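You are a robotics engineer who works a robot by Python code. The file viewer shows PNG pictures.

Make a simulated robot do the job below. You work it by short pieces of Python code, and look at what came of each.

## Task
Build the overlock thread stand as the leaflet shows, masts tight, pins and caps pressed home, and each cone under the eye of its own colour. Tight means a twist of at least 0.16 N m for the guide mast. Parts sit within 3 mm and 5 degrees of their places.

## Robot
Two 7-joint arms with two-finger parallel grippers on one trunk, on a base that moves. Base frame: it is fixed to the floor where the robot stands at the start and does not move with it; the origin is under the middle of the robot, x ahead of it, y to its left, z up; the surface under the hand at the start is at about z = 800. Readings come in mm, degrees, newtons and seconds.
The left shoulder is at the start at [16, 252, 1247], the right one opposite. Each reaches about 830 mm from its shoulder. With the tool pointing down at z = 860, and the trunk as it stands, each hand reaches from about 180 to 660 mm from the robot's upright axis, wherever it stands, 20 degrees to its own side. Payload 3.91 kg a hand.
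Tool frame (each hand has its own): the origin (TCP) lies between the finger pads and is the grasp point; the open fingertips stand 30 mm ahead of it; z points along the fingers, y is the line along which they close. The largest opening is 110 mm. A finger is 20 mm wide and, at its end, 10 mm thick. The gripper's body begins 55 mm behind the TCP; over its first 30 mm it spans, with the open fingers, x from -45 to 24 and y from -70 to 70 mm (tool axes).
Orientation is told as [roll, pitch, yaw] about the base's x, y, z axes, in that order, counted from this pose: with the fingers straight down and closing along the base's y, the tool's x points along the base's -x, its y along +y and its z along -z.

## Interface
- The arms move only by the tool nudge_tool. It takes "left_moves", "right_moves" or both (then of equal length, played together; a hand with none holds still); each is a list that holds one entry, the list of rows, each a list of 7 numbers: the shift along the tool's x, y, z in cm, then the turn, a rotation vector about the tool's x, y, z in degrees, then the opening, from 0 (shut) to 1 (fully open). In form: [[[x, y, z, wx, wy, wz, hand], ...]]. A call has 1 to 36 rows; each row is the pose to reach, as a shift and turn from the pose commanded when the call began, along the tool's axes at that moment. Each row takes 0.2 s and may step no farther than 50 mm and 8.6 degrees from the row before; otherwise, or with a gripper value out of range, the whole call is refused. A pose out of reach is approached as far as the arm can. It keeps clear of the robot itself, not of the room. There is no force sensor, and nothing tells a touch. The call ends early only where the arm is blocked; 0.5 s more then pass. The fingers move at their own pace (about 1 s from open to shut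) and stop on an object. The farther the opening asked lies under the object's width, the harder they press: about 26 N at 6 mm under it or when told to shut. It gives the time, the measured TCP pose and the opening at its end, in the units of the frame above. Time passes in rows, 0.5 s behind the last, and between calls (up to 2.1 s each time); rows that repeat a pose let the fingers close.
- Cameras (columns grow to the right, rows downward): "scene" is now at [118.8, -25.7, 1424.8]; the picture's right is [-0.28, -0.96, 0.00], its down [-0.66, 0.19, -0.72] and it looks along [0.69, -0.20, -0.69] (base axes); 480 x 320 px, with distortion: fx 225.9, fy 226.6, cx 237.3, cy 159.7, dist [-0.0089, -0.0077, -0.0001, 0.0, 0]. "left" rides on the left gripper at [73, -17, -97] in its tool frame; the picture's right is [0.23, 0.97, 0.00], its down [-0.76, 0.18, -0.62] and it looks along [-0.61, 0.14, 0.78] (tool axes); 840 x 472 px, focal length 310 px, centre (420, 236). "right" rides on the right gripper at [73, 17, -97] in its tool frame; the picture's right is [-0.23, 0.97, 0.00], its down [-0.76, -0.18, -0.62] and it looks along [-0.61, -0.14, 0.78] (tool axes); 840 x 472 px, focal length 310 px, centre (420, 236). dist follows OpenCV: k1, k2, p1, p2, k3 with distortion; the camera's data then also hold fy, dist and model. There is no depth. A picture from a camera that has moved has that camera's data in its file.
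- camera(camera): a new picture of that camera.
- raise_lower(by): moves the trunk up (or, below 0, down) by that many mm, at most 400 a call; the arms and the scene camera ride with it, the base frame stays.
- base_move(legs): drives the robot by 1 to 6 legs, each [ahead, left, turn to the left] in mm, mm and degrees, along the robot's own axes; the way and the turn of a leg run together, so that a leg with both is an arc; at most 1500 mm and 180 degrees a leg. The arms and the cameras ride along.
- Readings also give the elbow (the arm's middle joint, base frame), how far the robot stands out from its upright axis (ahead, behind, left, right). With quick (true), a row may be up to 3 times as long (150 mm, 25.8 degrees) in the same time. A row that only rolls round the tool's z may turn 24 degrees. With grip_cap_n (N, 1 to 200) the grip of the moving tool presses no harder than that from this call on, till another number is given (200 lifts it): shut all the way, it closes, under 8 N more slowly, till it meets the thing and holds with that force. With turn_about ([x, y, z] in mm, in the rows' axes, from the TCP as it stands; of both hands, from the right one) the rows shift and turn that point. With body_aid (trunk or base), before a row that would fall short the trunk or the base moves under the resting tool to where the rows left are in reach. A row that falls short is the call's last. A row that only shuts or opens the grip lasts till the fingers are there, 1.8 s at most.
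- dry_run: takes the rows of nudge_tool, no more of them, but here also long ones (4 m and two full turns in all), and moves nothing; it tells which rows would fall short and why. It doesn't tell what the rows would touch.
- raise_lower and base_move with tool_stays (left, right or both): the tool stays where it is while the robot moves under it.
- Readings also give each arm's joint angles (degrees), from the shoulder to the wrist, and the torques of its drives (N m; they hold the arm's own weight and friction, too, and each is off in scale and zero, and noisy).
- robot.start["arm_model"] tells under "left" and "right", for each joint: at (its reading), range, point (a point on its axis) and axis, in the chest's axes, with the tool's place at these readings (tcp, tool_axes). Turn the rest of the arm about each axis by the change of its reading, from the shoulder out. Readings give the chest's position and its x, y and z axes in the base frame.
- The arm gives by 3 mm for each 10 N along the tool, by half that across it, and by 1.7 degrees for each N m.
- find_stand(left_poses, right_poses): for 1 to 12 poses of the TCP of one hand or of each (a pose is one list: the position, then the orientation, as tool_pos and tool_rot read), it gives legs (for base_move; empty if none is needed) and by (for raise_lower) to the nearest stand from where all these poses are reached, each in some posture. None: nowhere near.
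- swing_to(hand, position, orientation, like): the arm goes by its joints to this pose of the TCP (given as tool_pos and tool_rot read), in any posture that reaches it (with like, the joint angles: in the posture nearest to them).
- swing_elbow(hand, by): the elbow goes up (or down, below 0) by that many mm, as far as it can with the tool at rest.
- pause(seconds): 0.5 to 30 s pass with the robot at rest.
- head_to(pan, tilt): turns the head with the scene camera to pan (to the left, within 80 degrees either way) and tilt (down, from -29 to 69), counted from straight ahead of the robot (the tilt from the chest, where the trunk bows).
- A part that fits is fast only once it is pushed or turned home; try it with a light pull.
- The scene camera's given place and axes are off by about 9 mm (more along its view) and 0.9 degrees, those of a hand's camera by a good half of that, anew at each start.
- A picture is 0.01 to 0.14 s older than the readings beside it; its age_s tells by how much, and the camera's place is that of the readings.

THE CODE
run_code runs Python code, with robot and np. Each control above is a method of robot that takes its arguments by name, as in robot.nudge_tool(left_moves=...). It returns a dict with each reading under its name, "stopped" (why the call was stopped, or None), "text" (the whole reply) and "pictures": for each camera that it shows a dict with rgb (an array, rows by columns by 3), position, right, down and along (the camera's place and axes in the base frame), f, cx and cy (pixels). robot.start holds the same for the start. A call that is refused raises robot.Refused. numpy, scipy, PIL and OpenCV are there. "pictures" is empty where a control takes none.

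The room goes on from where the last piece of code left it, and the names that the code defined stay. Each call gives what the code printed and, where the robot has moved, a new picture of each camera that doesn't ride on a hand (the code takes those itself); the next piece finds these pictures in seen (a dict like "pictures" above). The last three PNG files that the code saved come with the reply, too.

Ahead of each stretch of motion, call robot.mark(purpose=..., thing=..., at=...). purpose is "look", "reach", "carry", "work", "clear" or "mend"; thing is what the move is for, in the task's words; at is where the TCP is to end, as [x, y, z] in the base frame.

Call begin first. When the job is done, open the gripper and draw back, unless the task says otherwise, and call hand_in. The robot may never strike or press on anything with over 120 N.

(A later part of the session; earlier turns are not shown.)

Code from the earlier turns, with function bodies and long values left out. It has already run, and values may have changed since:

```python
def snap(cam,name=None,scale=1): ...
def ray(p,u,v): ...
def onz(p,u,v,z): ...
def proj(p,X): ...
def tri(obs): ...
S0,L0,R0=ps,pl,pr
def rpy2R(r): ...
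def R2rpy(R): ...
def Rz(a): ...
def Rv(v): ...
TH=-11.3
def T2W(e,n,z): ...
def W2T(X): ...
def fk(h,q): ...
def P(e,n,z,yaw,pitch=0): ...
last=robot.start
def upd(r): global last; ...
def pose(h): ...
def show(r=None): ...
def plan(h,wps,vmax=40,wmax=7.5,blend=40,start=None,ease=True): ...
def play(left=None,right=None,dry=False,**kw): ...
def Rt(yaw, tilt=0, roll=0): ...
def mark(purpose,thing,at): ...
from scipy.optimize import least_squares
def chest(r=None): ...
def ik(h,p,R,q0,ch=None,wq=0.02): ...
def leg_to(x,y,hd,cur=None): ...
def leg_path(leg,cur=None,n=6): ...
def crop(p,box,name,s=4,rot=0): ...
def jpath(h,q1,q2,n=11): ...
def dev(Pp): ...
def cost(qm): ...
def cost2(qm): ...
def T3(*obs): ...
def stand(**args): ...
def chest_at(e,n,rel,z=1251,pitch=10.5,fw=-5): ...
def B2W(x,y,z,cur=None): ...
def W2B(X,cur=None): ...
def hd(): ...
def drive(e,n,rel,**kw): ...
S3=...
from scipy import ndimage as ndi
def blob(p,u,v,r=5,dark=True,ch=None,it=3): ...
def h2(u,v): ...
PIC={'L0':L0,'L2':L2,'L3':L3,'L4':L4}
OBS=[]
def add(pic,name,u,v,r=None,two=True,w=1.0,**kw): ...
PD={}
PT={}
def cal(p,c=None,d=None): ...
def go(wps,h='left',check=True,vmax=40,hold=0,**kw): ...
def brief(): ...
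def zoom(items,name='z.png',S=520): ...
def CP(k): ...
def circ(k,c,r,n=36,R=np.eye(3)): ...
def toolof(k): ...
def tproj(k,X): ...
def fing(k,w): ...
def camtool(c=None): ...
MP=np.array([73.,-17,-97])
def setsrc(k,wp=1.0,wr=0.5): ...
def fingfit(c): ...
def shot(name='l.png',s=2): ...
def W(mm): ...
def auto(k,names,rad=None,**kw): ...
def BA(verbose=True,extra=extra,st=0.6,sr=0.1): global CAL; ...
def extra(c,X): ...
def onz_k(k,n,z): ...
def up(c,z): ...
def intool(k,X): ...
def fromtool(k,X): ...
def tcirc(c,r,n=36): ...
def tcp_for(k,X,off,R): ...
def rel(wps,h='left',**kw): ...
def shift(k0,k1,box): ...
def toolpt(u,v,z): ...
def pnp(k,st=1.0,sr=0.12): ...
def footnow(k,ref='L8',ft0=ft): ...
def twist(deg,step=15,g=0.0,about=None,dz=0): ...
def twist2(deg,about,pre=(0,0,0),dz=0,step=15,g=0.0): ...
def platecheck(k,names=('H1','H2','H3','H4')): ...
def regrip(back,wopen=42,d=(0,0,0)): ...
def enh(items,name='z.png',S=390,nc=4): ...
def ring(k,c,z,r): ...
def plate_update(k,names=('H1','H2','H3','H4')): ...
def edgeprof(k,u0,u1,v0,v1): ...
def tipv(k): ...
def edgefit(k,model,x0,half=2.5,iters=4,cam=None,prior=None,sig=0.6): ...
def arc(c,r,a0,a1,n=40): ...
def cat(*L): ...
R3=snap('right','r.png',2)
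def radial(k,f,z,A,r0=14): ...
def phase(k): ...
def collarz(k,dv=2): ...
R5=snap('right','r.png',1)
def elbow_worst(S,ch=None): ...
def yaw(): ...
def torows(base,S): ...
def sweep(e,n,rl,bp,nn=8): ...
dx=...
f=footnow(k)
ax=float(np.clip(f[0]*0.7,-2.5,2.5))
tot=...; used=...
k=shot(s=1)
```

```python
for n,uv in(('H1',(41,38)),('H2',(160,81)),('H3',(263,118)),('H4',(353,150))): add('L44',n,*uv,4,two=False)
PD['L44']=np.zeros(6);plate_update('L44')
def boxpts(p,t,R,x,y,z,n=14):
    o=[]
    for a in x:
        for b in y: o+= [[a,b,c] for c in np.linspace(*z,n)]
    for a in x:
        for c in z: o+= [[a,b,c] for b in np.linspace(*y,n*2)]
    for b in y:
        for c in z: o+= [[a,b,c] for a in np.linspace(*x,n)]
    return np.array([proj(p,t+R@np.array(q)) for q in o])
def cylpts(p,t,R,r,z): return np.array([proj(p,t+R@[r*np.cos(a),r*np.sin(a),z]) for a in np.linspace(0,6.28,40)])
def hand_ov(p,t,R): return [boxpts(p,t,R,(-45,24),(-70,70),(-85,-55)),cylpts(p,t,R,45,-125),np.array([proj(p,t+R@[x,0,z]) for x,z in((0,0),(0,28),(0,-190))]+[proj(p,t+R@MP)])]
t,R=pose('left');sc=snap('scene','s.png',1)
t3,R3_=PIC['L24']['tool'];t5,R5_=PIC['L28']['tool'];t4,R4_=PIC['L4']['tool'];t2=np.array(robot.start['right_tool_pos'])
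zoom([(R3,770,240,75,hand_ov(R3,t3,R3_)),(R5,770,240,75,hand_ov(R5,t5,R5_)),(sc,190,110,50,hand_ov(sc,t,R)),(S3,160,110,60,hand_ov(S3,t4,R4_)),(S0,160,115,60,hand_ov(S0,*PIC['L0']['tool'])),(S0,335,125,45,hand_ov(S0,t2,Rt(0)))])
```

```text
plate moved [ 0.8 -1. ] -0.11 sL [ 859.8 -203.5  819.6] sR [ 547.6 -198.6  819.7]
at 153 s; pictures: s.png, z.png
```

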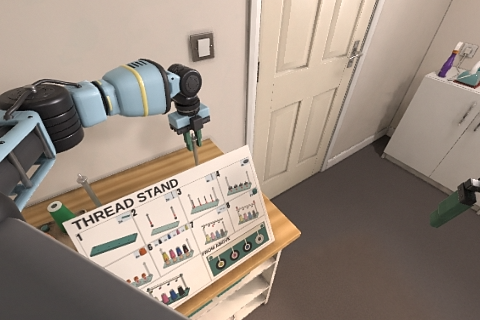

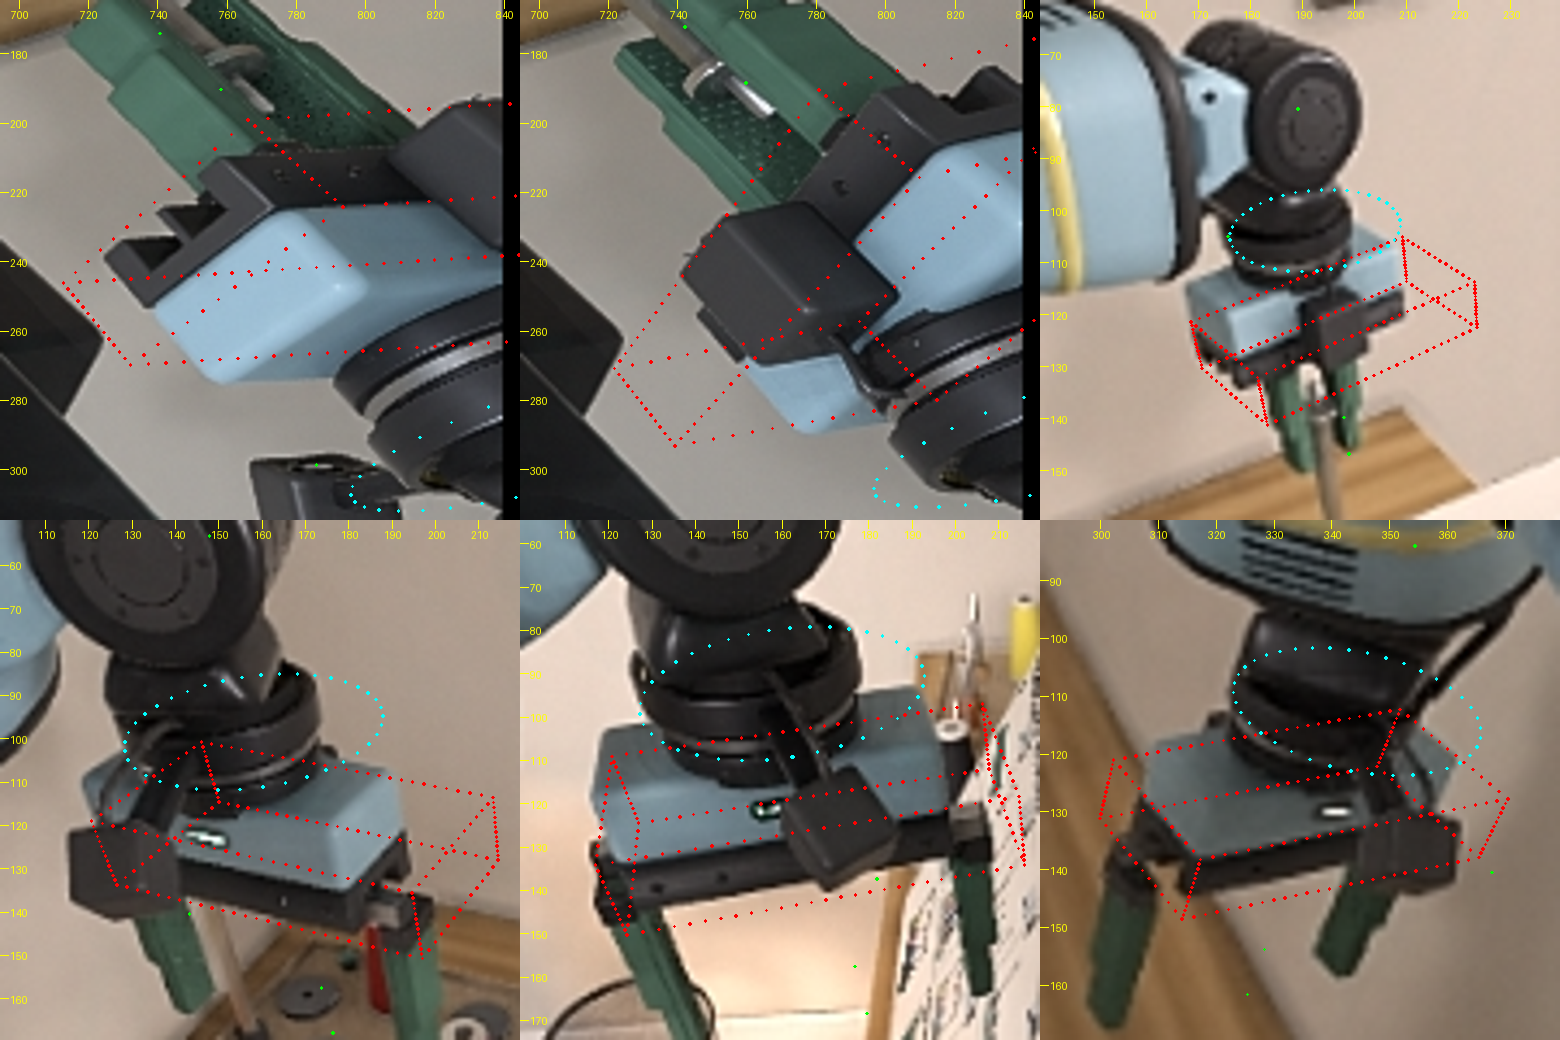

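```python
from scipy.spatial import cKDTree
for n,ob in dict(TL=[('L2',935,466),('L4',24,385),('L32',1236,706)][:2],BL=[('L3',1091,237),('L19',2*584,2*275)][:1]).items():
    if len(ob)>1: X,e=tri([(CP(a),*h2(u,v)) for a,u,v in ob]);print(n,W2T(X),e)
print('TR',W2T(onz(CP('L2'),*h2(131,328),1069)),'top in L32',W2T(onz(CP('L32'),*h2(1052,0),1069)),W2T(onz(CP('L32'),*h2(1170,490),1069)))
print('BL',W2T(onz(CP('L3'),*h2(1091,237),805)),'BR',W2T(onz(CP('L3'),*h2(371,160),805)))
print('ribs',W2T(onz(CP('L33'),*h2(1128,220),804)),W2T(onz(CP('L13'),*h2(462,128),804)))
def column(e,n,z0,z1,r0,r1):
    o=[]
    for z in np.linspace(z0,z1,max(2,int((z1-z0)/6))):
        r=r0+(r1-r0)*(z-z0)/(z1-z0);m=max(6,int(r*1.2));a=np.linspace(0,2*np.pi,m,endpoint=False);o.append(np.c_[e+r*np.cos(a),n+r*np.sin(a),0*a+z])
    o.append([[e,n,z1]]);return np.vstack(o)
def leaflet():
    E,s=np.meshgrid(np.linspace(468,900,73),np.linspace(0,1,50));o=[np.c_[E.ravel(),125-143*s.ravel(),803+268*s.ravel()]]
    for e in(545,825):
        s,t=np.meshgrid(np.linspace(0,1,30),np.linspace(0,1,20));top=np.array([15,1005]);o.append(np.c_[0*s.ravel()+e,(-48+t*170).ravel()*(1-s.ravel())+top[0]*s.ravel(),803+202*s.ravel()])
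    return np.vstack(o)
ITEMS={}
for n in('black','blue','pink','yellow','red','green'): ITEMS[n]=(*W2T(PT[n])[:2],807,912,27,18)
for n in('p1','p2','p3','p4'): ITEMS[n]=(*W2T(PT[n])[:2],807,914,4,4)
PT['hD']=onz(CP('L5'),*[o for o in OBS if o[:2]==('L5','hD')][0][2:4],839)
for n in('hA','hB','hC','hD'): ITEMS[n]=(*W2T(PT[n])[:2],807,839,19,16)
def obstacles(skip=()):
    D={'leaflet':leaflet()}
    for n in('sL','sR'):
        e,m=W2T(PT[n])[:2];D[n]=np.vstack([column(e,m,820,842,14,14),column(e,m,842,1005,7.5,7.5),column(e,m,1004,1009,12,12),column(e,m,1009,1028,4,4)])
    for n,v in ITEMS.items():
        if n not in skip: D[n]=column(*v)
    names=np.concatenate([[n]*len(v) for n,v in D.items()]);return cKDTree(np.vstack(list(D.values()))),names
def handspheres(w,held=None):
    o=[]
    for s in(-1,1):
        for z in np.arange(-50,27,7.):
            th=10 if z>0 else 18
            for x in(-5,5): o.append(([x,s*(w/2+th/2),z],th/2+1,'finger'))
    hw=max(58,w/2+16)
    for y in np.linspace(-hw+12,hw-12,9):
        for x in(-12,12):
            for z in(-67,-88,-100): o.append(([x,y,z],13,'body'))
    for y in(-30,-10,10,30):
        for z in(-67,-88): o.append(([-33,y,z],12,'body-'))
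    for z in(-125,-145): o.append(([0,0,z],38,'neck'))
    o+=[([0,0,-190],55,'wrist'),([80,-18,-104],26,'cam'),([55,-12,-122],15,'cam')]
    if held:
        z0,z1,r0,r1=held
        for t in np.linspace(0,1,12): r=r0+(r1-r0)*t;o.append(([0,0,min(z0+(z1-z0)*t,z1-0.6*r)],r*1.1,'held'))
    return np.array([x[0] for x in o],float),np.array([x[1] for x in o],float),[x[2] for x in o]
def arm_model(p,R,cur):
    x,y,h=cur;cp=np.array([x,y,last['chest position'][2]])+Rz(h)@[-4,0,0];pit=np.degrees(np.arcsin(-last['chest axes'][0][2]))
    sh=cp+Rz(h)@Rv([0,pit,0])@np.array([20,252,0.]);w=p-190*R[:,2];d=w-sh;D=np.linalg.norm(d);u=d/D
    a=(334**2-309**2+D*D)/(2*D);r=np.sqrt(max(334**2-a*a,0));side=np.cross([0,0,1],u);side/=np.linalg.norm(side);upv=np.cross(u,side)
    el=sh+a*u+r*(side*np.cos(.08)+upv*np.sin(.08));return sh,el,w,D
def clearance(poses,w=40,held=None,skip=(),verbose=True):
    """poses: list of (p,R,base)"""
    tree,names=obstacles(skip);H,Hr,Hn=handspheres(w,held);best={};Ds=[];q2=[]
    for p,R,cur in poses:
        sh,el,wr,D=arm_model(p,R,cur);Ds.append(D);u=(el-wr)/np.linalg.norm(el-wr)
        q2.append(np.degrees(np.arctan2(*(Rz(-cur[2])@(el-sh))[[1,0]])))
        Cc=np.vstack([p+H@R.T,[wr+u*s for s in(110,140,170,200,250,305)],[el+(sh-el)*s for s in(.25,.5,.75)]]);rr=np.r_[Hr,66,66,62,58,50,62,55,55,55];nn=Hn+['forearm']*5+['elbow']+['upper']*3
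        Ct=Cc@Rz(-TH).T;d,i=tree.query(Ct);d=d-rr
        for dd,j,n_,c_,r_ in zip(d,i,nn,Ct,rr):
            for key,v in(((n_,str(names[j])),dd),((n_,'endwall'),1465-c_[0]-r_),((n_,'backwall'),c_[1]+440-r_)):
                if v<best.get(key,1e9): best[key]=v
    b=sorted(best.items(),key=lambda x:x[1])
    if verbose: print('clear',[(f'{a}/{c}',round(v)) for (a,c),v in b[:5]],'reach',round(min(Ds)),round(max(Ds)),'q2',round(min(q2)),round(max(q2)))
    return b[0][1]
def basep(e,n,rl): g=T2W(e,n,0);return (g[0],g[1],-101.3+rl)
def curbase(): return tuple(last['robot x, y, heading'])
def onpath(S,cur=None): return [(p,R,cur or curbase()) for p,R,g in S]
def ondrive(p,R,to,cur=None,n=14):
    cur=cur or curbase();bp=W2B(p,cur);lg=leg_to(*to,cur=cur)
    return [(B2W(*bp,c),Rz(c[2]-cur[2])@R,c) for c in leg_path(lg,cur,n)]
print(W2T(arm_model(*pose('left'),curbase())[1]),W2T(last['left_elbow']))
for H_,ys in(('H1',(-71,-216,-180,-150)),('H2',(-101,-130,-160,-190)),('H3',(-101,-130,-160,-190)),('H4',(-131,-150,-276))):
    for y in ys:
        print(H_,y,end=' ');clearance([(up(PT[H_],z),Rt(y),basep(895,432,-56)) for z in range(860,1070,20)],w=20)
```

```text
TL [ 892.   -24.5 1065.2] [0.1, 0.1]
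TR [ 476.4  -14.6 1069. ] top in L32 [ 580.7  -23.1 1069. ] [ 723.8  -25.5 1069. ]
BL [893.6 124.7 805. ] BR [471.2 129.6 805. ]
ribs [555.7 -50.9 804. ] [806.8 -54.6 804. ]
[ 839.9 -105.7 1230.1] [ 837.8 -104.6 1224.5]
H1 -71 clear [('body-/sL', 16), ('wrist/sL', 16), ('neck/sL', 22), ('body/sL', 35), ('cam/leaflet', 37)] reach 407 453 q2 72 75
H1 -216 clear [('wrist/sL', 16), ('body/sL', 21), ('neck/sL', 22), ('cam/sL', 26), ('finger/sL', 36)] reach 407 453 q2 72 75
H1 -180 clear [('body/sL', 0), ('wrist/sL', 16), ('neck/sL', 22), ('finger/sL', 30), ('body-/sL', 43)] reach 407 453 q2 72 75
H1 -150 clear [('body/sL', 0), ('wrist/sL', 16), ('body-/sL', 20), ('neck/sL', 22), ('finger/sL', 30)] reach 407 453 q2 72 75
H2 -101 clear [('cam/leaflet', 16), ('forearm/sL', 29), ('forearm/leaflet', 49), ('body/sL', 62), ('body-/sL', 67)] reach 450 492 q2 58 61
H2 -130 clear [('cam/leaflet', 17), ('forearm/sL', 29), ('forearm/leaflet', 49), ('body/sL', 62), ('wrist/leaflet', 67)] reach 450 492 q2 58 61
H2 -160 clear [('forearm/sL', 29), ('cam/leaflet', 39), ('forearm/leaflet', 49), ('body/sL', 62), ('body/leaflet', 63)] reach 450 492 q2 58 61
H2 -190 clear [('forearm/sL', 29), ('forearm/leaflet', 49), ('cam/sL', 53), ('body/leaflet', 62), ('wrist/leaflet', 67)] reach 450 492 q2 58 61
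H3 -101 clear [('cam/leaflet', 15), ('forearm/leaflet', 40), ('body/sR', 61), ('elbow/leaflet', 65), ('wrist/leaflet', 65)] reach 503 541 q2 43 47
H3 -130 clear [('cam/leaflet', 16), ('forearm/leaflet', 40), ('body-/sR', 64), ('elbow/leaflet', 65), ('wrist/leaflet', 65)] reach 503 541 q2 43 47
H3 -160 clear [('cam/leaflet', 38), ('forearm/leaflet', 40), ('body/leaflet', 62), ('elbow/leaflet', 65), ('wrist/leaflet', 65)] reach 503 541 q2 43 47
H3 -190 clear [('forearm/leaflet', 40), ('body/leaflet', 61), ('elbow/leaflet', 65), ('wrist/leaflet', 65), ('body-/sR', 66)] reach 503 541 q2 43 47
H4 -131 clear [('cam/leaflet', 15), ('body-/sR', 16), ('wrist/sR', 16), ('neck/sR', 22), ('forearm/leaflet', 24)] reach 562 596 q2 27 33
H4 -150 clear [('body-/sR', 13), ('wrist/sR', 16), ('neck/sR', 22), ('forearm/leaflet', 24), ('cam/leaflet', 27)] reach 562 596 q2 27 33
H4 -276 clear [('wrist/sR', 16), ('body/sR', 21), ('neck/sR', 22), ('forearm/leaflet', 24), ('cam/sR', 27)] reach 562 596 q2 27 33
at 153 s; pictures: none, as the robot has not moved
```

```python
def leaflet():
    E,s=np.meshgrid(np.linspace(470,896,73),np.linspace(0,1,50));o=[np.c_[E.ravel(),127-153*s.ravel(),803+267*s.ravel()]]
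    for e in(555,807):
        s,t=np.meshgrid(np.linspace(0,1,30),np.linspace(0,1,20));o.append(np.c_[0*s.ravel()+e,(-54+t*176).ravel()*(1-s.ravel())+5*s.ravel(),803+212*s.ravel()])
    return np.vstack(o)
PLACE=(895,432,-56)
def beststand(X,z,zh=None,frm=PLACE,R=None,Dmax=612):
    R=Rt(-150) if R is None else R;best=None;zh=zh or z+70
    for e in range(640,901,15):
        for n in(432,450,470,490,510):
            if np.hypot(1260-e,680-n)<440: continue
            for rl in range(-60,13,3):
                cur=basep(e,n,rl);c=np.hypot(e-frm[0],n-frm[1])+6*abs(rl-frm[2])
                for zz in(z,zh):
                    sh,el,w,D=arm_model(up(X,zz),R,cur);b=Rz(-cur[2])@(el-sh);q2=np.degrees(np.arctan2(b[1],b[0]))
                    c+=15*max(0,q2-80)+5*max(0,385-D)+30*max(0,D-Dmax)+20*max(0,W2T(el)[0]-1365)
                if best is None or c<best[0]: best=(round(c),(e,n,rl),round(D),round(q2),W2T(el))
    return best
for n,z in(('p1',895),('p2',895),('p3',895),('p4',895),('d1',838),('d2',838),('d3',838),('d4',838),('hA',845),('hB',845),('hC',845),('hD',845),('black',900),('blue',900),('pink',900),('yellow',900),('cap2',838)): print(n,W2T(PT[n])[:2],beststand(PT[n],z))
```

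```text
p1 [1095.4   71.4] (366, (850, 510, -12), 383, 63, array([1351.4,  232.9, 1216.9]))
p2 [1185.5   65.3] (383, (805, 510, -12), 412, 80, array([1355.6,  315.8, 1216.8]))
p3 [1275.8   59.1] (419, (805, 510, -6), 475, 75, array([1364.2,  348.9, 1215.7]))
p4 [1364.5   52.8] (420, (790, 490, -6), 521, 80, array([1358.1,  356. , 1214.1]))
d1 [1307.6 -182.8] (197, (880, 450, -27), 567, 77, array([1348.4,  111.9, 1181.5]))
d2 [1363.1 -257.7] (750, (895, 432, -39), 610, 86, array([1318.4,   37.3, 1178.2]))
d3 [1193.9 -268.3] (102, (895, 432, -39), 562, 79, array([1293. ,   12.1, 1181.7]))
d4 [1104.1 -253.4] (84, (895, 432, -42), 528, 80, array([1271.3,   -7.9, 1183.3]))
hA [1146.4   87.9] (232, (700, 432, -60), 382, -178, array([1090.7,  380.2, 1188.3]))
hB [1226.4   71.3] (401, (805, 510, -9), 446, 78, array([1358.3,  337.9, 1188.8]))
hC [1379.8 -126.7] (245, (865, 470, -24), 579, 80, array([1361.5,  171.4, 1184.4]))
hD [1029.1 -237.9] (66, (895, 432, -45), 503, 78, array([1243.2,  -31.1, 1187.8]))
black [1039.1   73.2] (361, (850, 510, -12), 384, 54, array([1316.5,  195.6, 1219.7]))
blue [1043.1 -162.8] (102, (895, 432, -39), 435, 79, array([1294.8,    6.4, 1219.3]))
pink [1155.9 -159.2] (156, (895, 432, -30), 463, 78, array([1353.5,   70.9, 1218.7]))
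yellow [1359.   -13.1] (359, (820, 510, -15), 542, 80, array([1361.3,  290.8, 1215.8]))
cap2 [1349.3 -314.9] (2444, (895, 432, -51), 641, 85, array([1225.2,  -41.9, 1172.7]))
at 153 s; pictures: none, as the robot has not moved
```

```python
def unw(y):
    """present tool yaw, unwrapped by joint 7"""
    w=np.array(last['left_tool_pos'])-np.array(last['left_elbow']);fh=np.degrees(np.arctan2(w[1],w[0]));fh=(fh+330)%360-330
    est=fh+last['left_joint angles'][6];return y+360*round((est-y)/360)
def turnwps(p0,y0,p1,y1,g,v):
    n=max(1,int(np.ceil(abs(y1-y0)/120)));return [(p0+(p1-p0)*t,Rt(y0+(y1-y0)*t),g,v) for t in np.linspace(0,1,n+1)[1:]]
def trip(dest,X,yw,zlift,g,held=None,skip=(),zmin=980,pre=(),need=24,run=True,ztarget=None):
    """lift to zlift, take the body pose that the drive brings over X, drive"""
    to=basep(*dest);cur=curbase();p,R=pose('left');y0=unw(yaw());bp=W2B(X,to);y1=yw-(to[2]-cur[2]);w=g*110 if not held else 2*held[2]
    if abs(y1-y0)>100: y1=y0+np.sign(y1-y0)*(100+(abs(y1-y0)-100)*0.5)
    for z in range(max(zmin,int(zlift)),1230,15):
        a=up(p,zlift);b=B2W(bp[0],bp[1],z)
        wps=[(a,R,g,35)]
        if z>zlift+40: m=a+(b-a)*[.25,.25,.6];wps+=turnwps(a,y0,m,y0+(y1-y0)*.35,g,42)+turnwps(m,y0+(y1-y0)*.35,b,y1,g,42)
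        else: wps+=turnwps(a,y0,b,y1,g,42)
        S=plan('left',wps);S2=[s for s in S if s[0][2]>=zlift-1]
        if min(clearance(ondrive(b,Rt(y1),to),w,held,skip,False),clearance(onpath(S2),w,held,skip,False)+8)>=need: break
    else: raise RuntimeError('no clear way')
    print('transit z',z,'T',W2T(b),'yaw',round(y0),round(y1));clearance(onpath(S2)+ondrive(b,Rt(y1),to),w,held,skip)
    if not run: return
    go(list(pre)+wps)
    upd(robot.base_move(legs=[leg_to(*to)]));brief()
def opening(mm):
    p,R=pose('left');return [(p+[0,0,0.2],R,W(mm),0.2),(p+[0,0,0.5],R,W(mm),0.3)]
mark('clear','guide mast',up(pose('left')[0],1075))
go([(pose('left')[0]+[0,0,.3],None,W(42),0.3),(up(pose('left')[0],1072),None,W(42),30)])
mark('reach','pin',up(PT['p1'],895))
trip((850,510,-12),PT['p1'],-175,1075,W(30))
```

```text
t 154.6 stop None baseT [839.9 430.6] -58.8 | T [ 547.3 -200.2 1076. ] [0.0, -0.3, 85.9] w 41.7 
   q [101.3, 44.0, -89.4, 62.6, 90.3, -91.6, -95.1] tau [19.98, 0.84, 4.74, 1.28, 0.2, 0.16, -0.13] elb [ 842.  -104.9 1255.3]
transit z 1120 T [ 688.1  -48.5 1120. ] yaw -274 -222
clear [('finger/leaflet', 24), ('finger/sR', 27), ('elbow/endwall', 53), ('body/leaflet', 100), ('body-/leaflet', 101)] reach 376 571 q2 40 64
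t 156.8 stop None baseT [839.9 430.6] -58.9 | T [ 689.6  -47.9 1116.9] [0.5, 0.3, 138.2] w 29.8 
   q [107.1, 68.8, -87.8, 119.9, 95.9, -96.5, -9.9] tau [12.55, -0.82, 5.4, -0.57, 0.23, 0.11, -0.26] elb [ 988.6 -123.2 1269.6]
t 159.7 stop None baseT [851.5 509.9] -11.2 | T [1100.8   75.7 1116.8] [0.5, 0.3, -174.3] w 29.8 
   q [107.1, 68.7, -87.8, 119.7, 96.1, -96.6, -10.1] tau [12.48, -0.44, 5.22, 0.02, 0.12, 0.2, -0.18] elb [1357.3  243.5 1268.3]
at 160 s; pictures: scene
```

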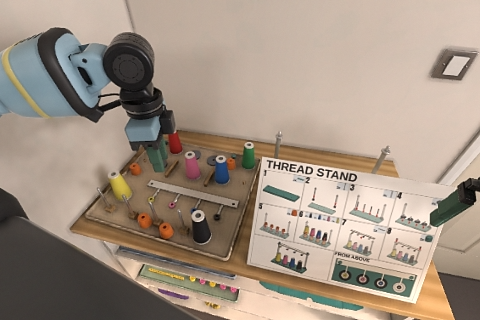

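```python
R=Rt(-180)
go([(up(PT['p1'],965),R,W(26),40)],hold=1)
k=shot()
```

```text
t 161.5 stop None baseT [851.5 509.9] -11.1 | T [1094.5   73.6  963.1] [-0.1, -0.3, 180.0] w 26.8 
   q [91.1, 66.5, -96.8, 117.0, 79.9, -78.1, -15.5] tau [13.03, 2.87, 5.57, 2.14, 0.15, 0.06, -0.24] elb [1351.   234.5 1222.6]
picture L45 given-derived [ 0.9 -1.6  0.4]
at 162 s; pictures: scene, l.png
```

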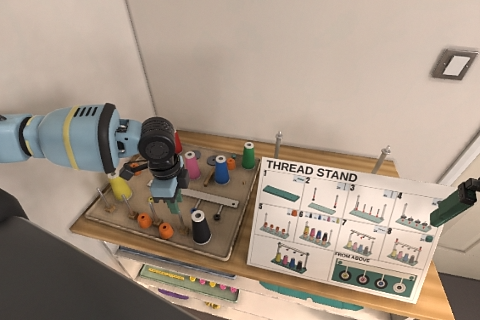

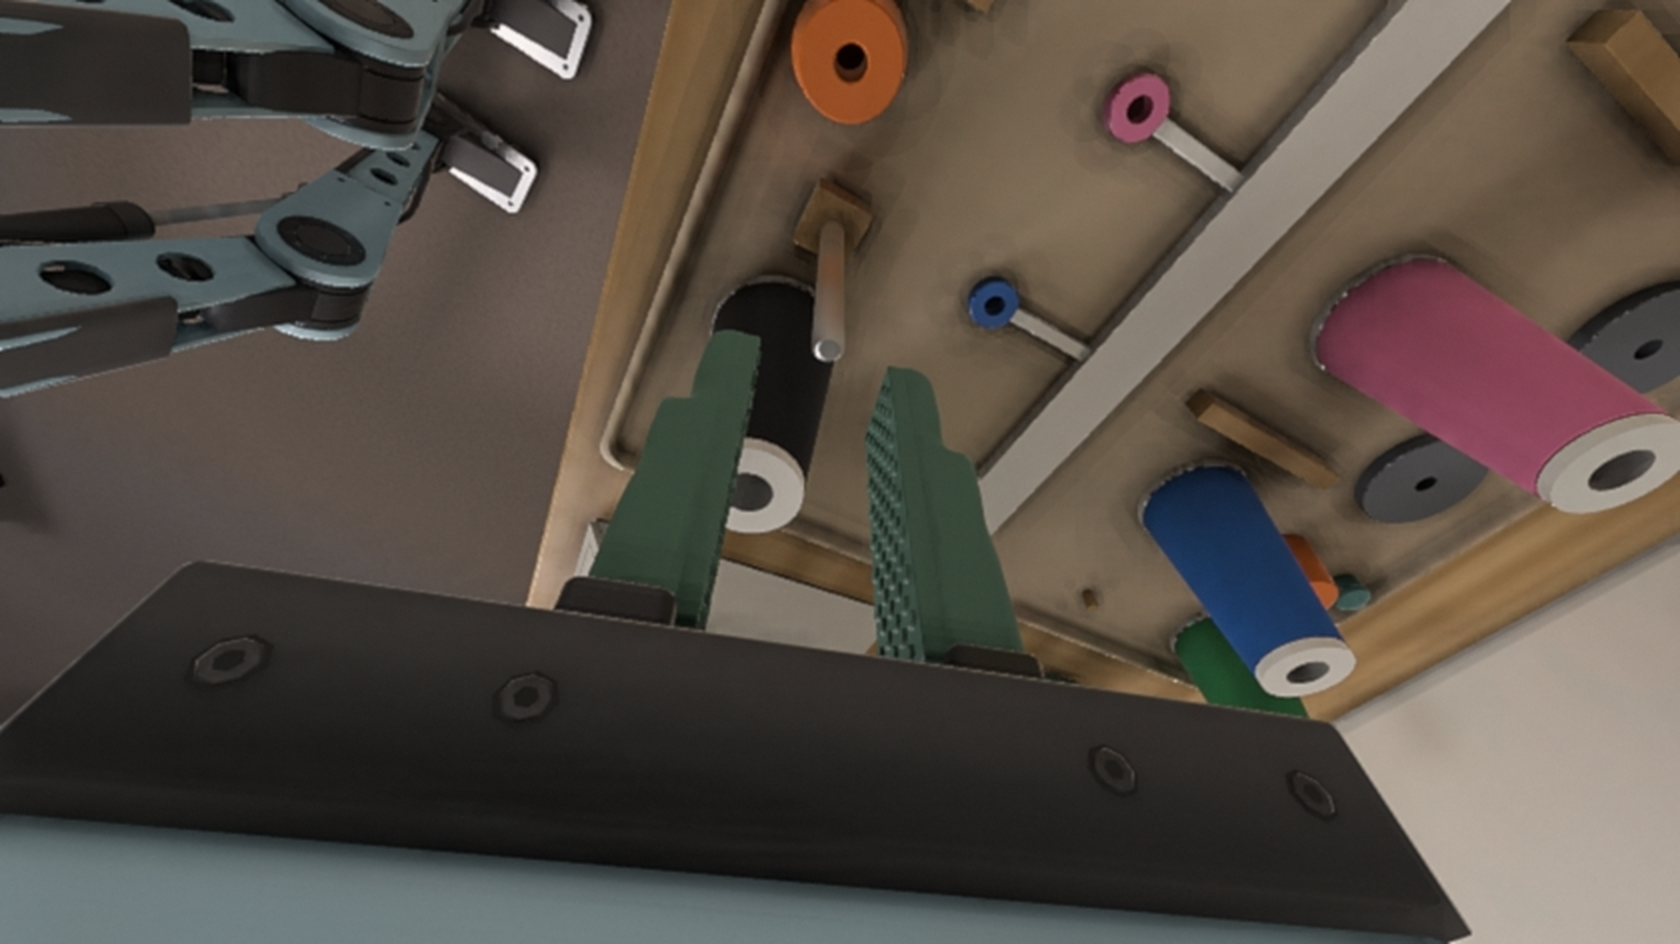

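```python
auto(k,['hA','eyeP','blue','pink','d4','d3']);pnp(k)
c0=onz(CP(k),*h2(827,350),913)
x,E,M=edgefit(k,lambda x:arc([x[0],x[1],913],x[2],0,350,30),[*c0[:2],2.5],half=1.5);print(W2T([x[0],x[1],913]),x[2],W2T(PT['p1']))
P1=np.array([x[0],x[1],913])
print(tri([(CP(k),*proj(CP(k),P1)),(CP('L7'),*h2(1556,428)),(CP('L8'),*h2(1610,518)),(CP('L6'),*h2(1648,401))]))
zoom([(k,413,172,16,[E,M,circ(k,P1-[0,0,1],3.5)]),(k,416,112,26,[circ(k,up(P1,827),3.5),circ(k,up(P1,821),3.5)]),('L6',712,143,26,[circ('L6',up(P1,827),3.5),circ('L6',up(P1,821),3.5),circ('L6',up(P1,807),3.5)]),('L6',820,199,16,[circ('L6',P1,2.5),circ('L6',P1-[0,0,1],3.5)])])
```

```text
pnp L45 [0.64, -0.3, 0.01, -0.05, 0.01, -0.09] maxres 0.4
[1094.1   70.8  913. ] 3.240077842741912 [1095.4   71.4  913.9]
(array([1087.8, -144.8,  914.9]), [0.1, 0.2, 0.1, 0.2])
at 162 s; pictures: z.png
```

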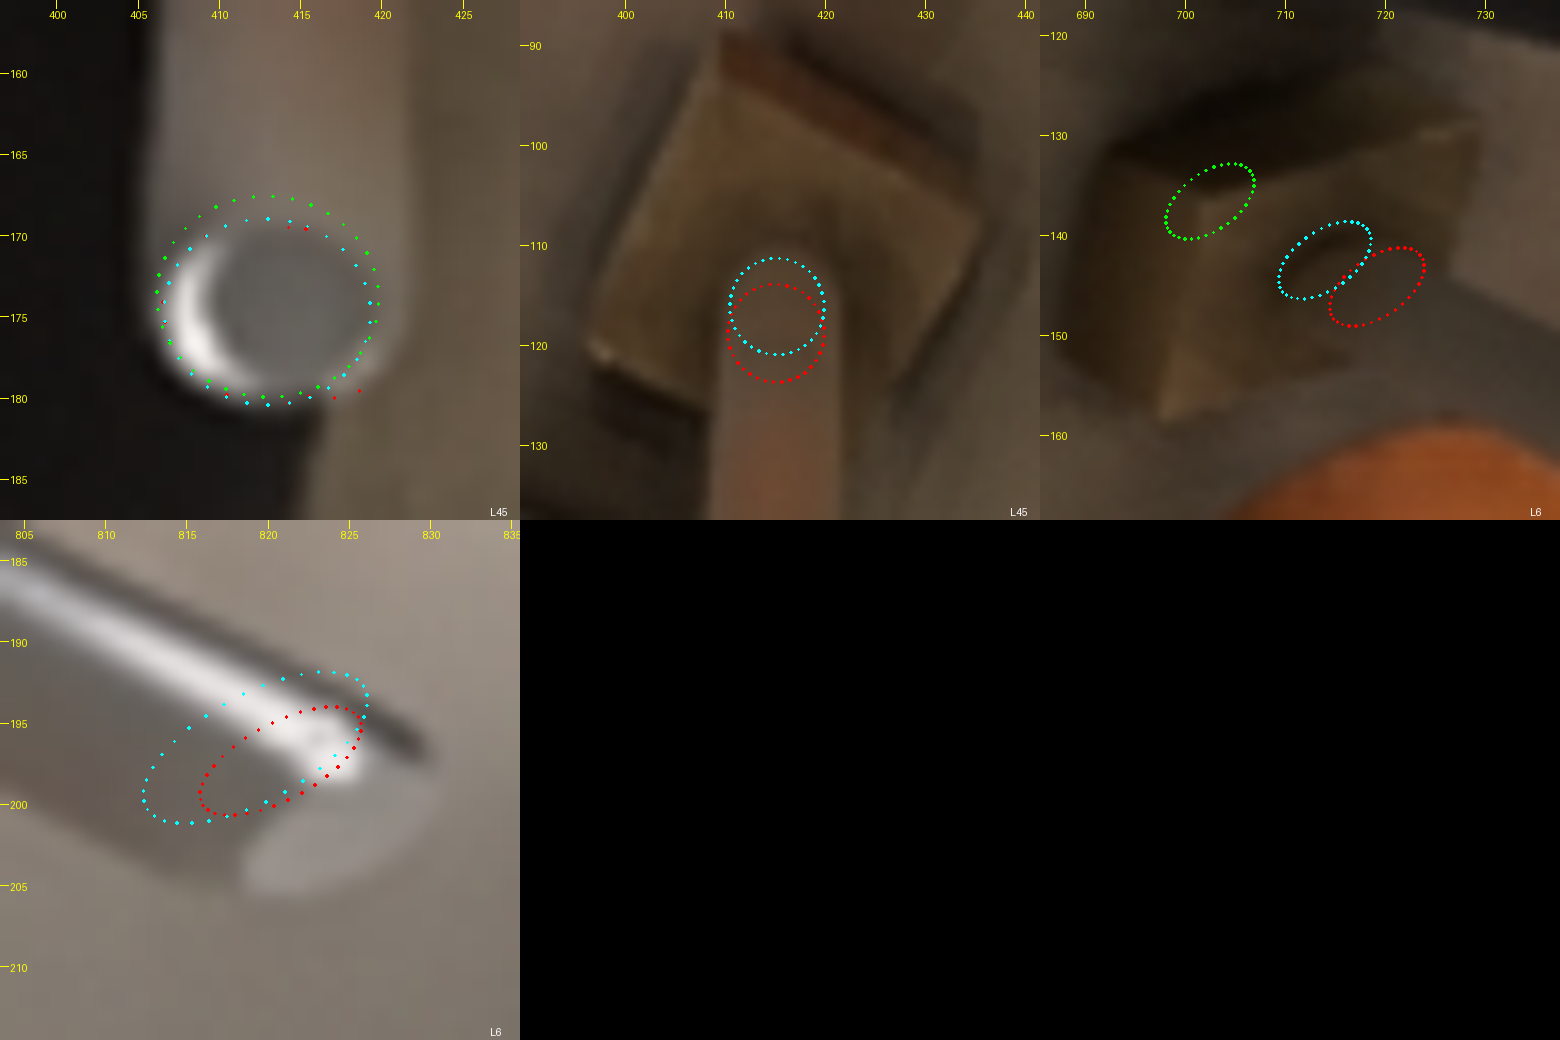

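```python
print(W2T(fromtool(k,[0,0,0])))
upd(robot.pause(seconds=1.0));brief()
k=shot(s=1);auto(k,['hA','eyeP','blue','pink','d4','d3']);pnp(k);print(W2T(fromtool(k,[0,0,0])),shift('L45',k,(400,20,600,130)))
```

```text
[1095.2   73.4  963.1]
t 162.5 stop None baseT [851.5 509.9] -11.1 | T [1094.6   73.5  963.4] [-0.1, -0.3, 180.0] w 26.8 
   q [91.2, 66.5, -96.8, 117.0, 80.0, -78.1, -15.4] tau [13.12, 2.78, 4.94, 2.19, 0.14, 0.21, -0.23] elb [1351.   234.5 1222.6]
picture L46 given-derived [ 0.8 -1.5  0.3]
pnp L46 [0.59, -0.22, 0.06, -0.06, 0.01, -0.09] maxres 0.46
[1095.2   73.4  963.5] (array([-0.3, -0. ]), np.float64(0.9885378479957581))
at 163 s; pictures: scene, l.png
```

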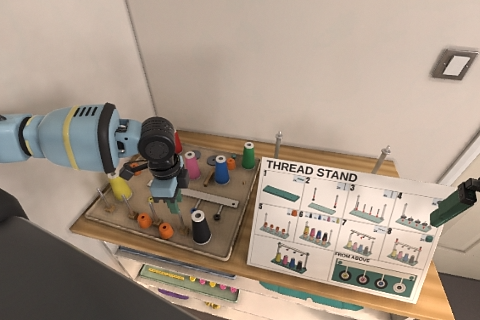

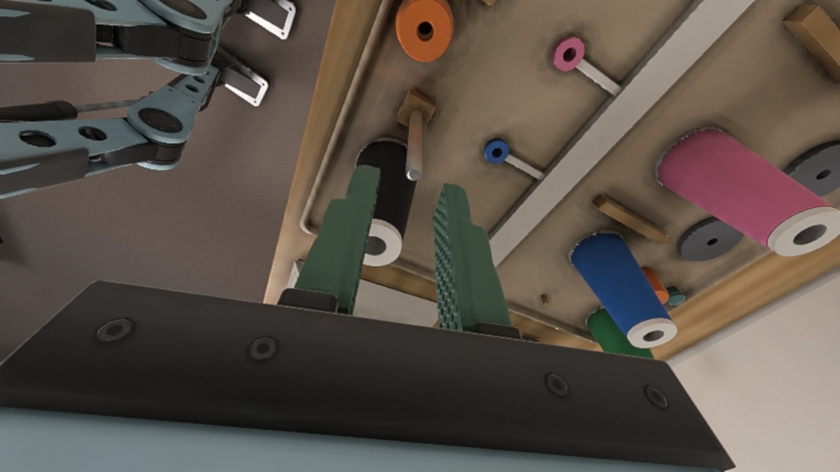

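```python
PT['p1']=np.array([1087.8,-144.8,914.9])
def grasp(k,X,R,wopen,slow=14,tol=0.9,**kw):
    c=tcp_for(k,X,np.zeros(3),R)
    go([(c+[0,0,slow],R,W(wopen),28),(c,R,W(wopen),6)])
    e=c-pose('left')[0];ey=e@R[:,1];print('off in tool',R.T@e)
    e[2]=0
    if abs(ey)<tol and np.linalg.norm(e)<2: e*=0
    p,Rn=pose('left');S=[(p+e*.8,Rn,W(wopen))]*(1 if np.any(e) else 0)+[(p+e*.8,Rn,0.0)]
    play(left=S,**kw);brief()
grasp(k,up(PT['p1'],897),Rt(-180),22)
k=shot(s=1);kg=k
p,R=pose('left')
mark('carry','pin',up(PT['H1'],897))
go([(p+[0,0,22],R,0,10),(p+[0,0,60],R,0,30)])
k=shot()
```

```text
t 164.3 stop None baseT [851.5 509.9] -11.1 | T [1096.3   71.8  898.1] [-0.1, 0.1, 179.9] w 22.1 
   q [83.9, 63.5, -99.1, 111.6, 73.9, -71.2, -15.8] tau [14.1, 2.62, 5.19, 2.74, 0.25, 0.12, -0.27] elb [1339.6  225.7 1195. ]
off in tool [-1.9  0.2  1.2]
t 164.9 stop None baseT [851.5 509.9] -11.1 | T [1096.1   71.7  898.2] [-0.1, 0.1, 179.9] w 7.4 
   q [83.9, 63.4, -99.1, 111.6, 73.9, -71.2, -15.8] tau [13.33, 3.51, 5.04, 2.67, 0.18, 0.12, -0.23] elb [1339.6  225.7 1195. ]
picture L47 given-derived [ 2.  -0.2  0.3]
t 166.3 stop None baseT [851.5 509.9] -11.1 | T [1094.4   70.2  958. ] [-0.1, 0.2, 179.9] w 7.4 
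   q [90.7, 65.9, -97.0, 116.2, 79.5, -77.9, -15.6] tau [14.3, 2.14, 5.51, 2.61, 0.19, 0.04, -0.25] elb [1350.   233.  1218.4]
picture L48 given-derived [2.3 0.4 0.7]
at 166 s; pictures: scene, l.png
```

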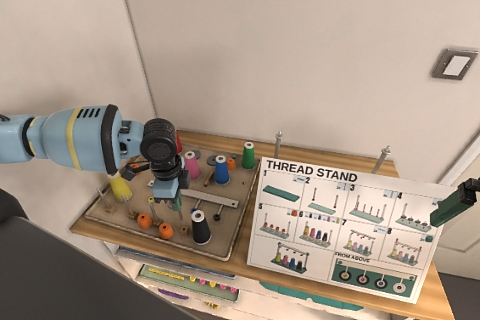

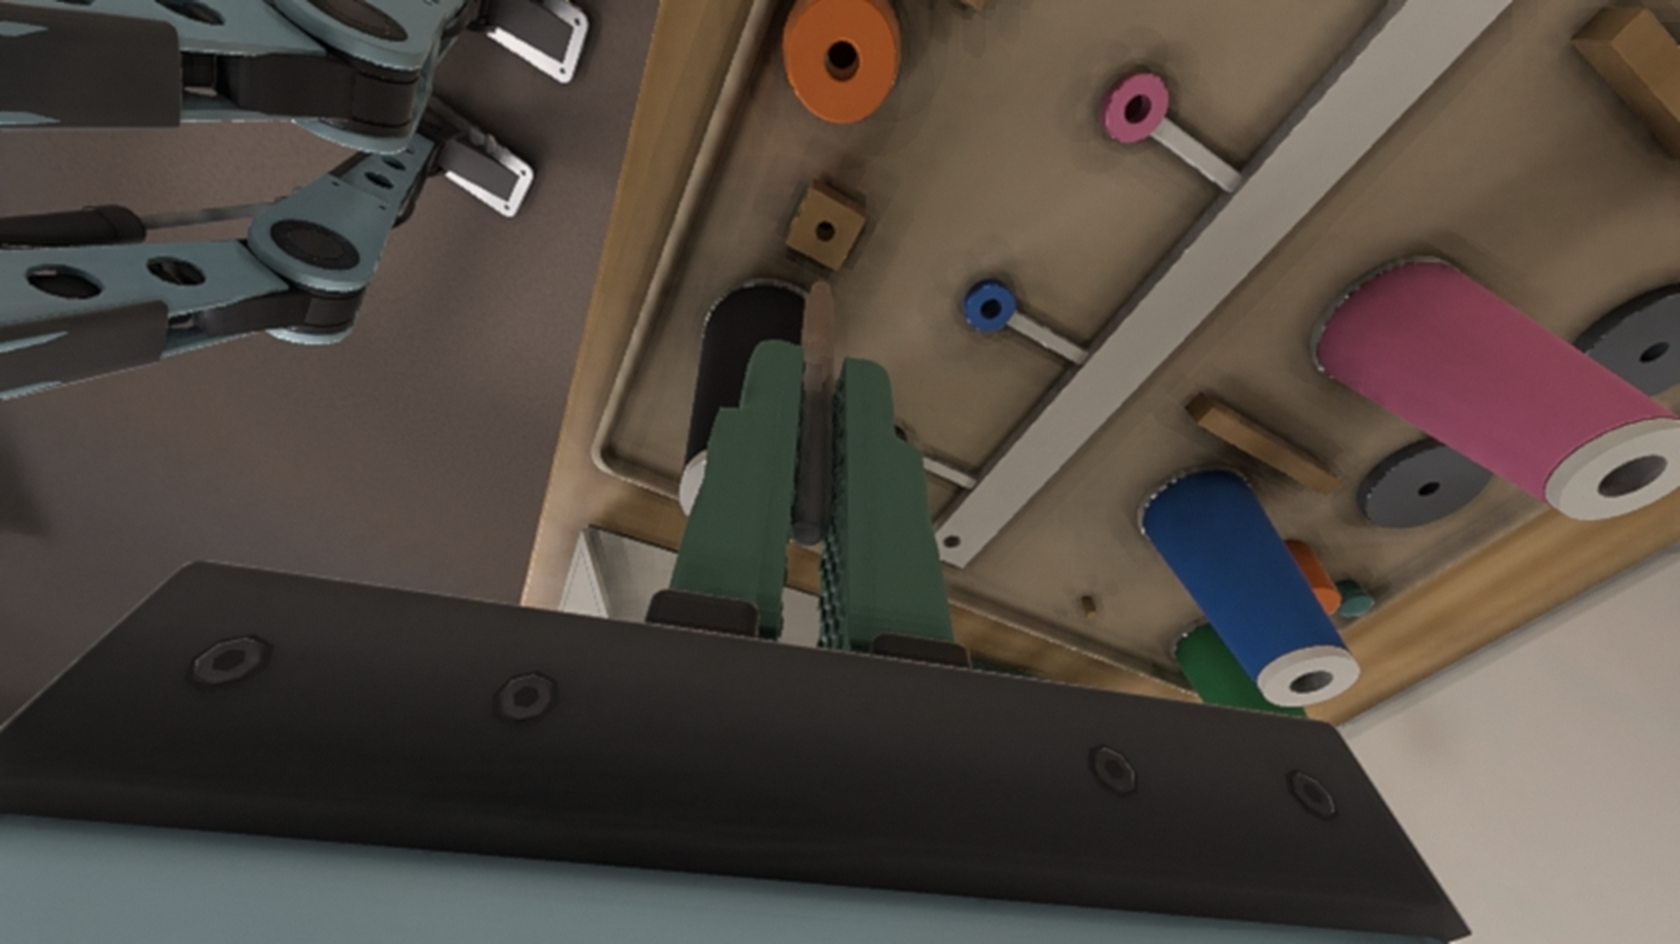

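```python
auto(kg,['hA','eyeP','blue','d4']);pnp(kg)
pa=intool(kg,up(PT['p1'],821));pt=intool(kg,PT['p1']);print(pa,pt)
ovp=[tcirc(pa,4),tcirc(pa+[0,0,12],3),tcirc(pt,3)]
zoom([(kg,410,152,20,ovp),(k,410,152,20,ovp),(k,404,262,20,ovp)])
enh([(k,410,152,16),(kg,410,152,16)],'y.png',S=600,nc=2)
```

```text
moved L47 blue -14.3 12.0
pnp L47 [0.82, -1.73, 0.16, 0.25, 0.22, 0.17] maxres 11.27
[-1.8 -1.  77.4] [ -2.   -1.5 -16.5]
at 166 s; pictures: z.png, y.png
```

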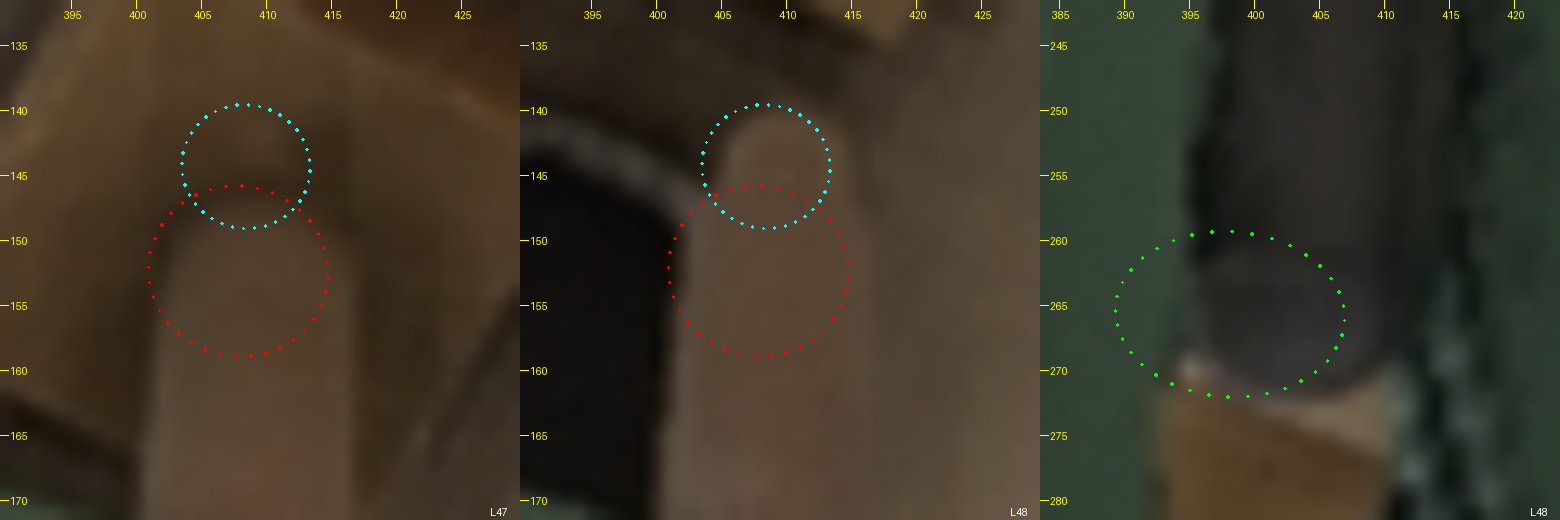

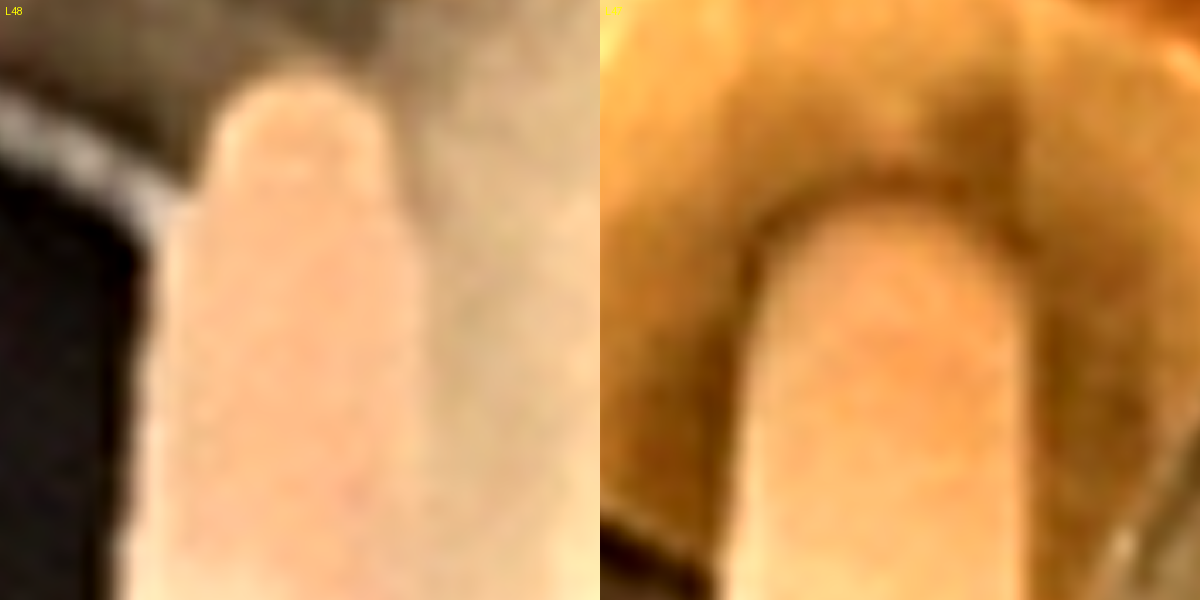

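```python
RAD=dict(black=7,blue=7,pink=7,yellow=7,green=7,red=7,barL=4.5,barR=4.5,hA=4.3,hB=4.3,hC=4.3,hD=4.3,d1=4.3,d2=4.3,d3=4.3,d4=4.3,eyeY=3.5,eyeP=3.5,H1=3.3,H2=3.3,H3=3.3,H4=3.3)
def auto(k,names,lim=6.5):
    p=cal(PIC[k]);OBS[:]=[o for o in OBS if not(o[0]==k and o[1] in names)];got=[]
    for n in names:
        Y=PT[n]-p['position'];dist=Y@p['along']
        if dist<30: continue
        u,v=proj(p,PT[n]);r=max(2.5,1.65*RAD[n]*310/dist)
        if not(r<u<840-r and r<v<470-r) or v>275+0.075*(u-100): continue
        u1,v1=blob(PIC[k],u,v,r*1.3,it=1);u1,v1=blob(PIC[k],u1,v1,r)
        g=PIC[k]['rgb'].astype(float).mean(2);a=np.linspace(0,6.28,24);ringv=ndi.map_coordinates(g,[v1+r*np.sin(a),u1+r*np.cos(a)],order=1);c=ndi.map_coordinates(g,[[v1],[u1]],order=1)[0]
        if np.hypot(u1-u,v1-v)>lim or c>0.8*np.percentile(ringv,25): continue
        OBS.append((k,n,u1,v1,1.0));got.append(n)
    return got
def pnp(k,st=1.0,sr=0.12,quiet=False):
    while True:
        ob=[o for o in OBS if o[0]==k and o[1] in PT]
        if not ob: PD[k]=np.zeros(6);print('pnp',k,'no features');return
        def f(d):
            p=cal(PIC[k],None,d)
            return np.r_[np.ravel([(proj(p,PT[o[1]])-o[2:4])*o[4]/0.25 for o in ob]),d[:3]/st,d[3:]/sr]
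        s=least_squares(f,np.zeros(6),loss='soft_l1',f_scale=2);PD[k]=s.x;e=np.abs(s.fun[:-6]).reshape(-1,2).max(1)*.25
        if e.max()<0.9: break
        print('  drop',ob[e.argmax()][1],round(e.max(),1));OBS.remove(ob[e.argmax()])
    if not quiet: print('pnp',k,[o[1] for o in ob],np.round(s.x,2).tolist(),'maxres',round(float(e.max()),2))
TRAY=['black','blue','pink','yellow','green','red','barL','barR','hA','hB','hC','hD','d1','d2','d3','d4','eyeY','eyeP']
HOLES=['H1','H2','H3','H4']
def locate(k,names=None,**kw): auto(k,names or TRAY);pnp(k,**kw)
locate(kg);print(intool(kg,up(PT['p1'],821)),intool(kg,PT['p1']))
def seg(a,b,n=12):
    a=np.array(a,float);b=np.array(b,float);return a+np.linspace(0,1,n)[:,None]*(b-a),np.tile((b-a)/np.linalg.norm(b-a),(n,1))
def sides(c0,c1,r,n=12):
    d=np.array(c0)[:2]-camtool()['position'][:2];d/=np.linalg.norm(d);o=np.array([-d[1],d[0],0])*r
    return cat(seg(np.array(c0)+o,np.array(c1)+o,n),seg(np.array(c0)-o,np.array(c1)-o,n))
zs=intool(kg,up(PT['p1'],821))[2];ct=camtool()
xs,E,M=edgefit(kg,lambda x:cat(arc([x[0],x[1],zs],4,-100,70,20),sides([x[0],x[1],zs-2],[x[0],x[1],zs-25],4)),[-2,-.3],cam=ct,half=1.8);print('shoulder',xs,zs)
xt,E2,M2=edgefit(k,lambda x:cat(arc([xs[0],x[1],x[0]],2.6,-100,70,20)),[zs+12,0],cam=ct,half=1.8);print('tip z,y',xt)
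print('top',toolpt(403.3,266.2,zs-94))
zoom([(kg,410,156,22,[E,M]),(k,410,152,20,[E2,M2,M])])
```

```text
pnp L47 ['hA', 'd4', 'eyeP'] [0.2, -0.87, 0.19, -0.04, -0.04, -0.03] maxres 0.57
[-1.5 -0.5 77.4] [ -1.3  -0.6 -16.5]
shoulder [-2.4  0.2] 77.38783745655886
tip z,y [92.4  0.1]
top [ -1.7   0.2 -16.6]
at 166 s; pictures: z.png
```

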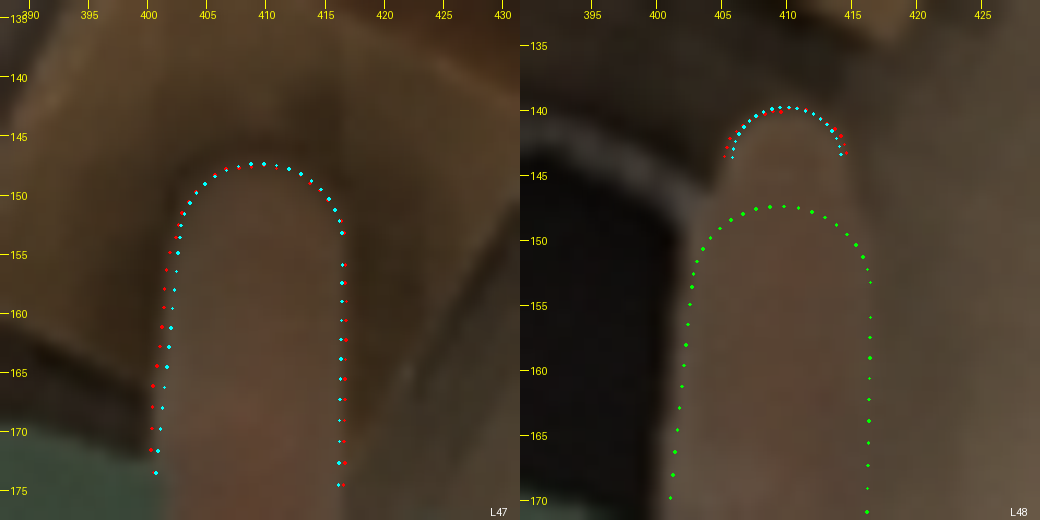

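```python
tipo=np.array([-1.6,0.1,89.4]);del ITEMS['p1']
HP=(-17,90,4,4)
trip((890,432,-50),PT['H1'],-216,960,0,held=HP,zmin=1060)
```

```text
transit z 1060 T [1160.4   22.9 1060. ] yaw -180 -177
clear [('held/black', 35), ('elbow/endwall', 39), ('finger/sL', 48), ('finger/black', 49), ('held/sL', 51)] reach 388 428 q2 61 66
t 167.8 stop None baseT [851.5 509.9] -11.1 | T [1161.5   22.6 1060.9] [0.2, 0.3, -177.1] w 7.4 
   q [100.1, 70.9, -90.7, 106.7, 89.7, -89.9, -28.4] tau [12.97, 0.47, 5.9, 0.34, 0.12, 0.19, -0.29] elb [1367.7  251.4 1253.6]
t 170.1 stop None baseT [887.1 431.1] -51.5 | T [ 809.5 -140.6 1061. ] [0.3, 0.3, 142.9] w 7.4 
   q [100.1, 70.9, -90.7, 106.7, 89.7, -89.9, -28.4] tau [13.25, 1.58, 6.19, 1.02, 0.13, 0.22, -0.28] elb [1116.3  -96.4 1252.9]
at 170 s; pictures: scene
```

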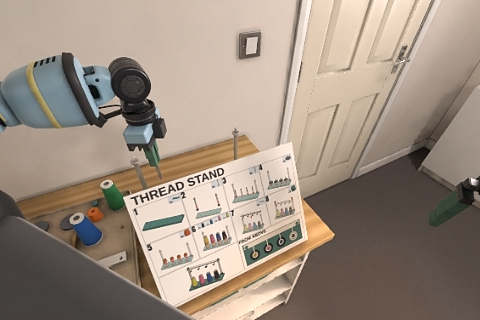

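```python
k=shot(s=1);locate(k,HOLES)
R=Rt(-216);b=tcp_for(k,up(PT['H1'],834),tipo,R)
wps=[(b+[0,0,90],R,0,30),(b+[0,0,18],R,0,30),(b,R,0,6)]
clearance(onpath(plan('left',wps)),8,HP)
go(wps)
k=shot();locate(k,HOLES);print('tip',W2T(fromtool(k,tipo)),'hole',W2T(PT['H1']))
zoom([(k,410,140,22,[tcirc(tipo,2.9),circ(k,PT['H1'],3.2)])])
```

```text
picture L49 given-derived [ 0.1 -0.4  0.2]
pnp L49 ['H1', 'H2'] [0.24, -0.2, -0.05, -0.02, -0.02, 0.0] maxres 0.02
clear [('body/sL', 20), ('cam/sL', 30), ('neck/sL', 32), ('finger/sL', 38), ('held/sL', 53)] reach 423 442 q2 66 68
t 172.2 stop None baseT [887.2 430.9] -51.6 | T [ 826.6 -141.8  924.7] [0.0, 0.0, 143.9] w 7.4 
   q [84.7, 70.4, -95.5, 103.2, 80.3, -72.2, -28.6] tau [12.74, 4.28, 5.24, 1.99, 0.15, 0.2, -0.18] elb [1115.5  -92.8 1212.7]
picture L50 given-derived [ 0.5 -1.  -0.4]
pnp L50 ['H1'] [0.43, -0.65, -0.25, -0.03, -0.03, 0.01] maxres 0.03
tip [ 825.7 -141.8  835. ] hole [ 824.6 -141.   819.5]
at 172 s; pictures: scene, l.png, z.png
```

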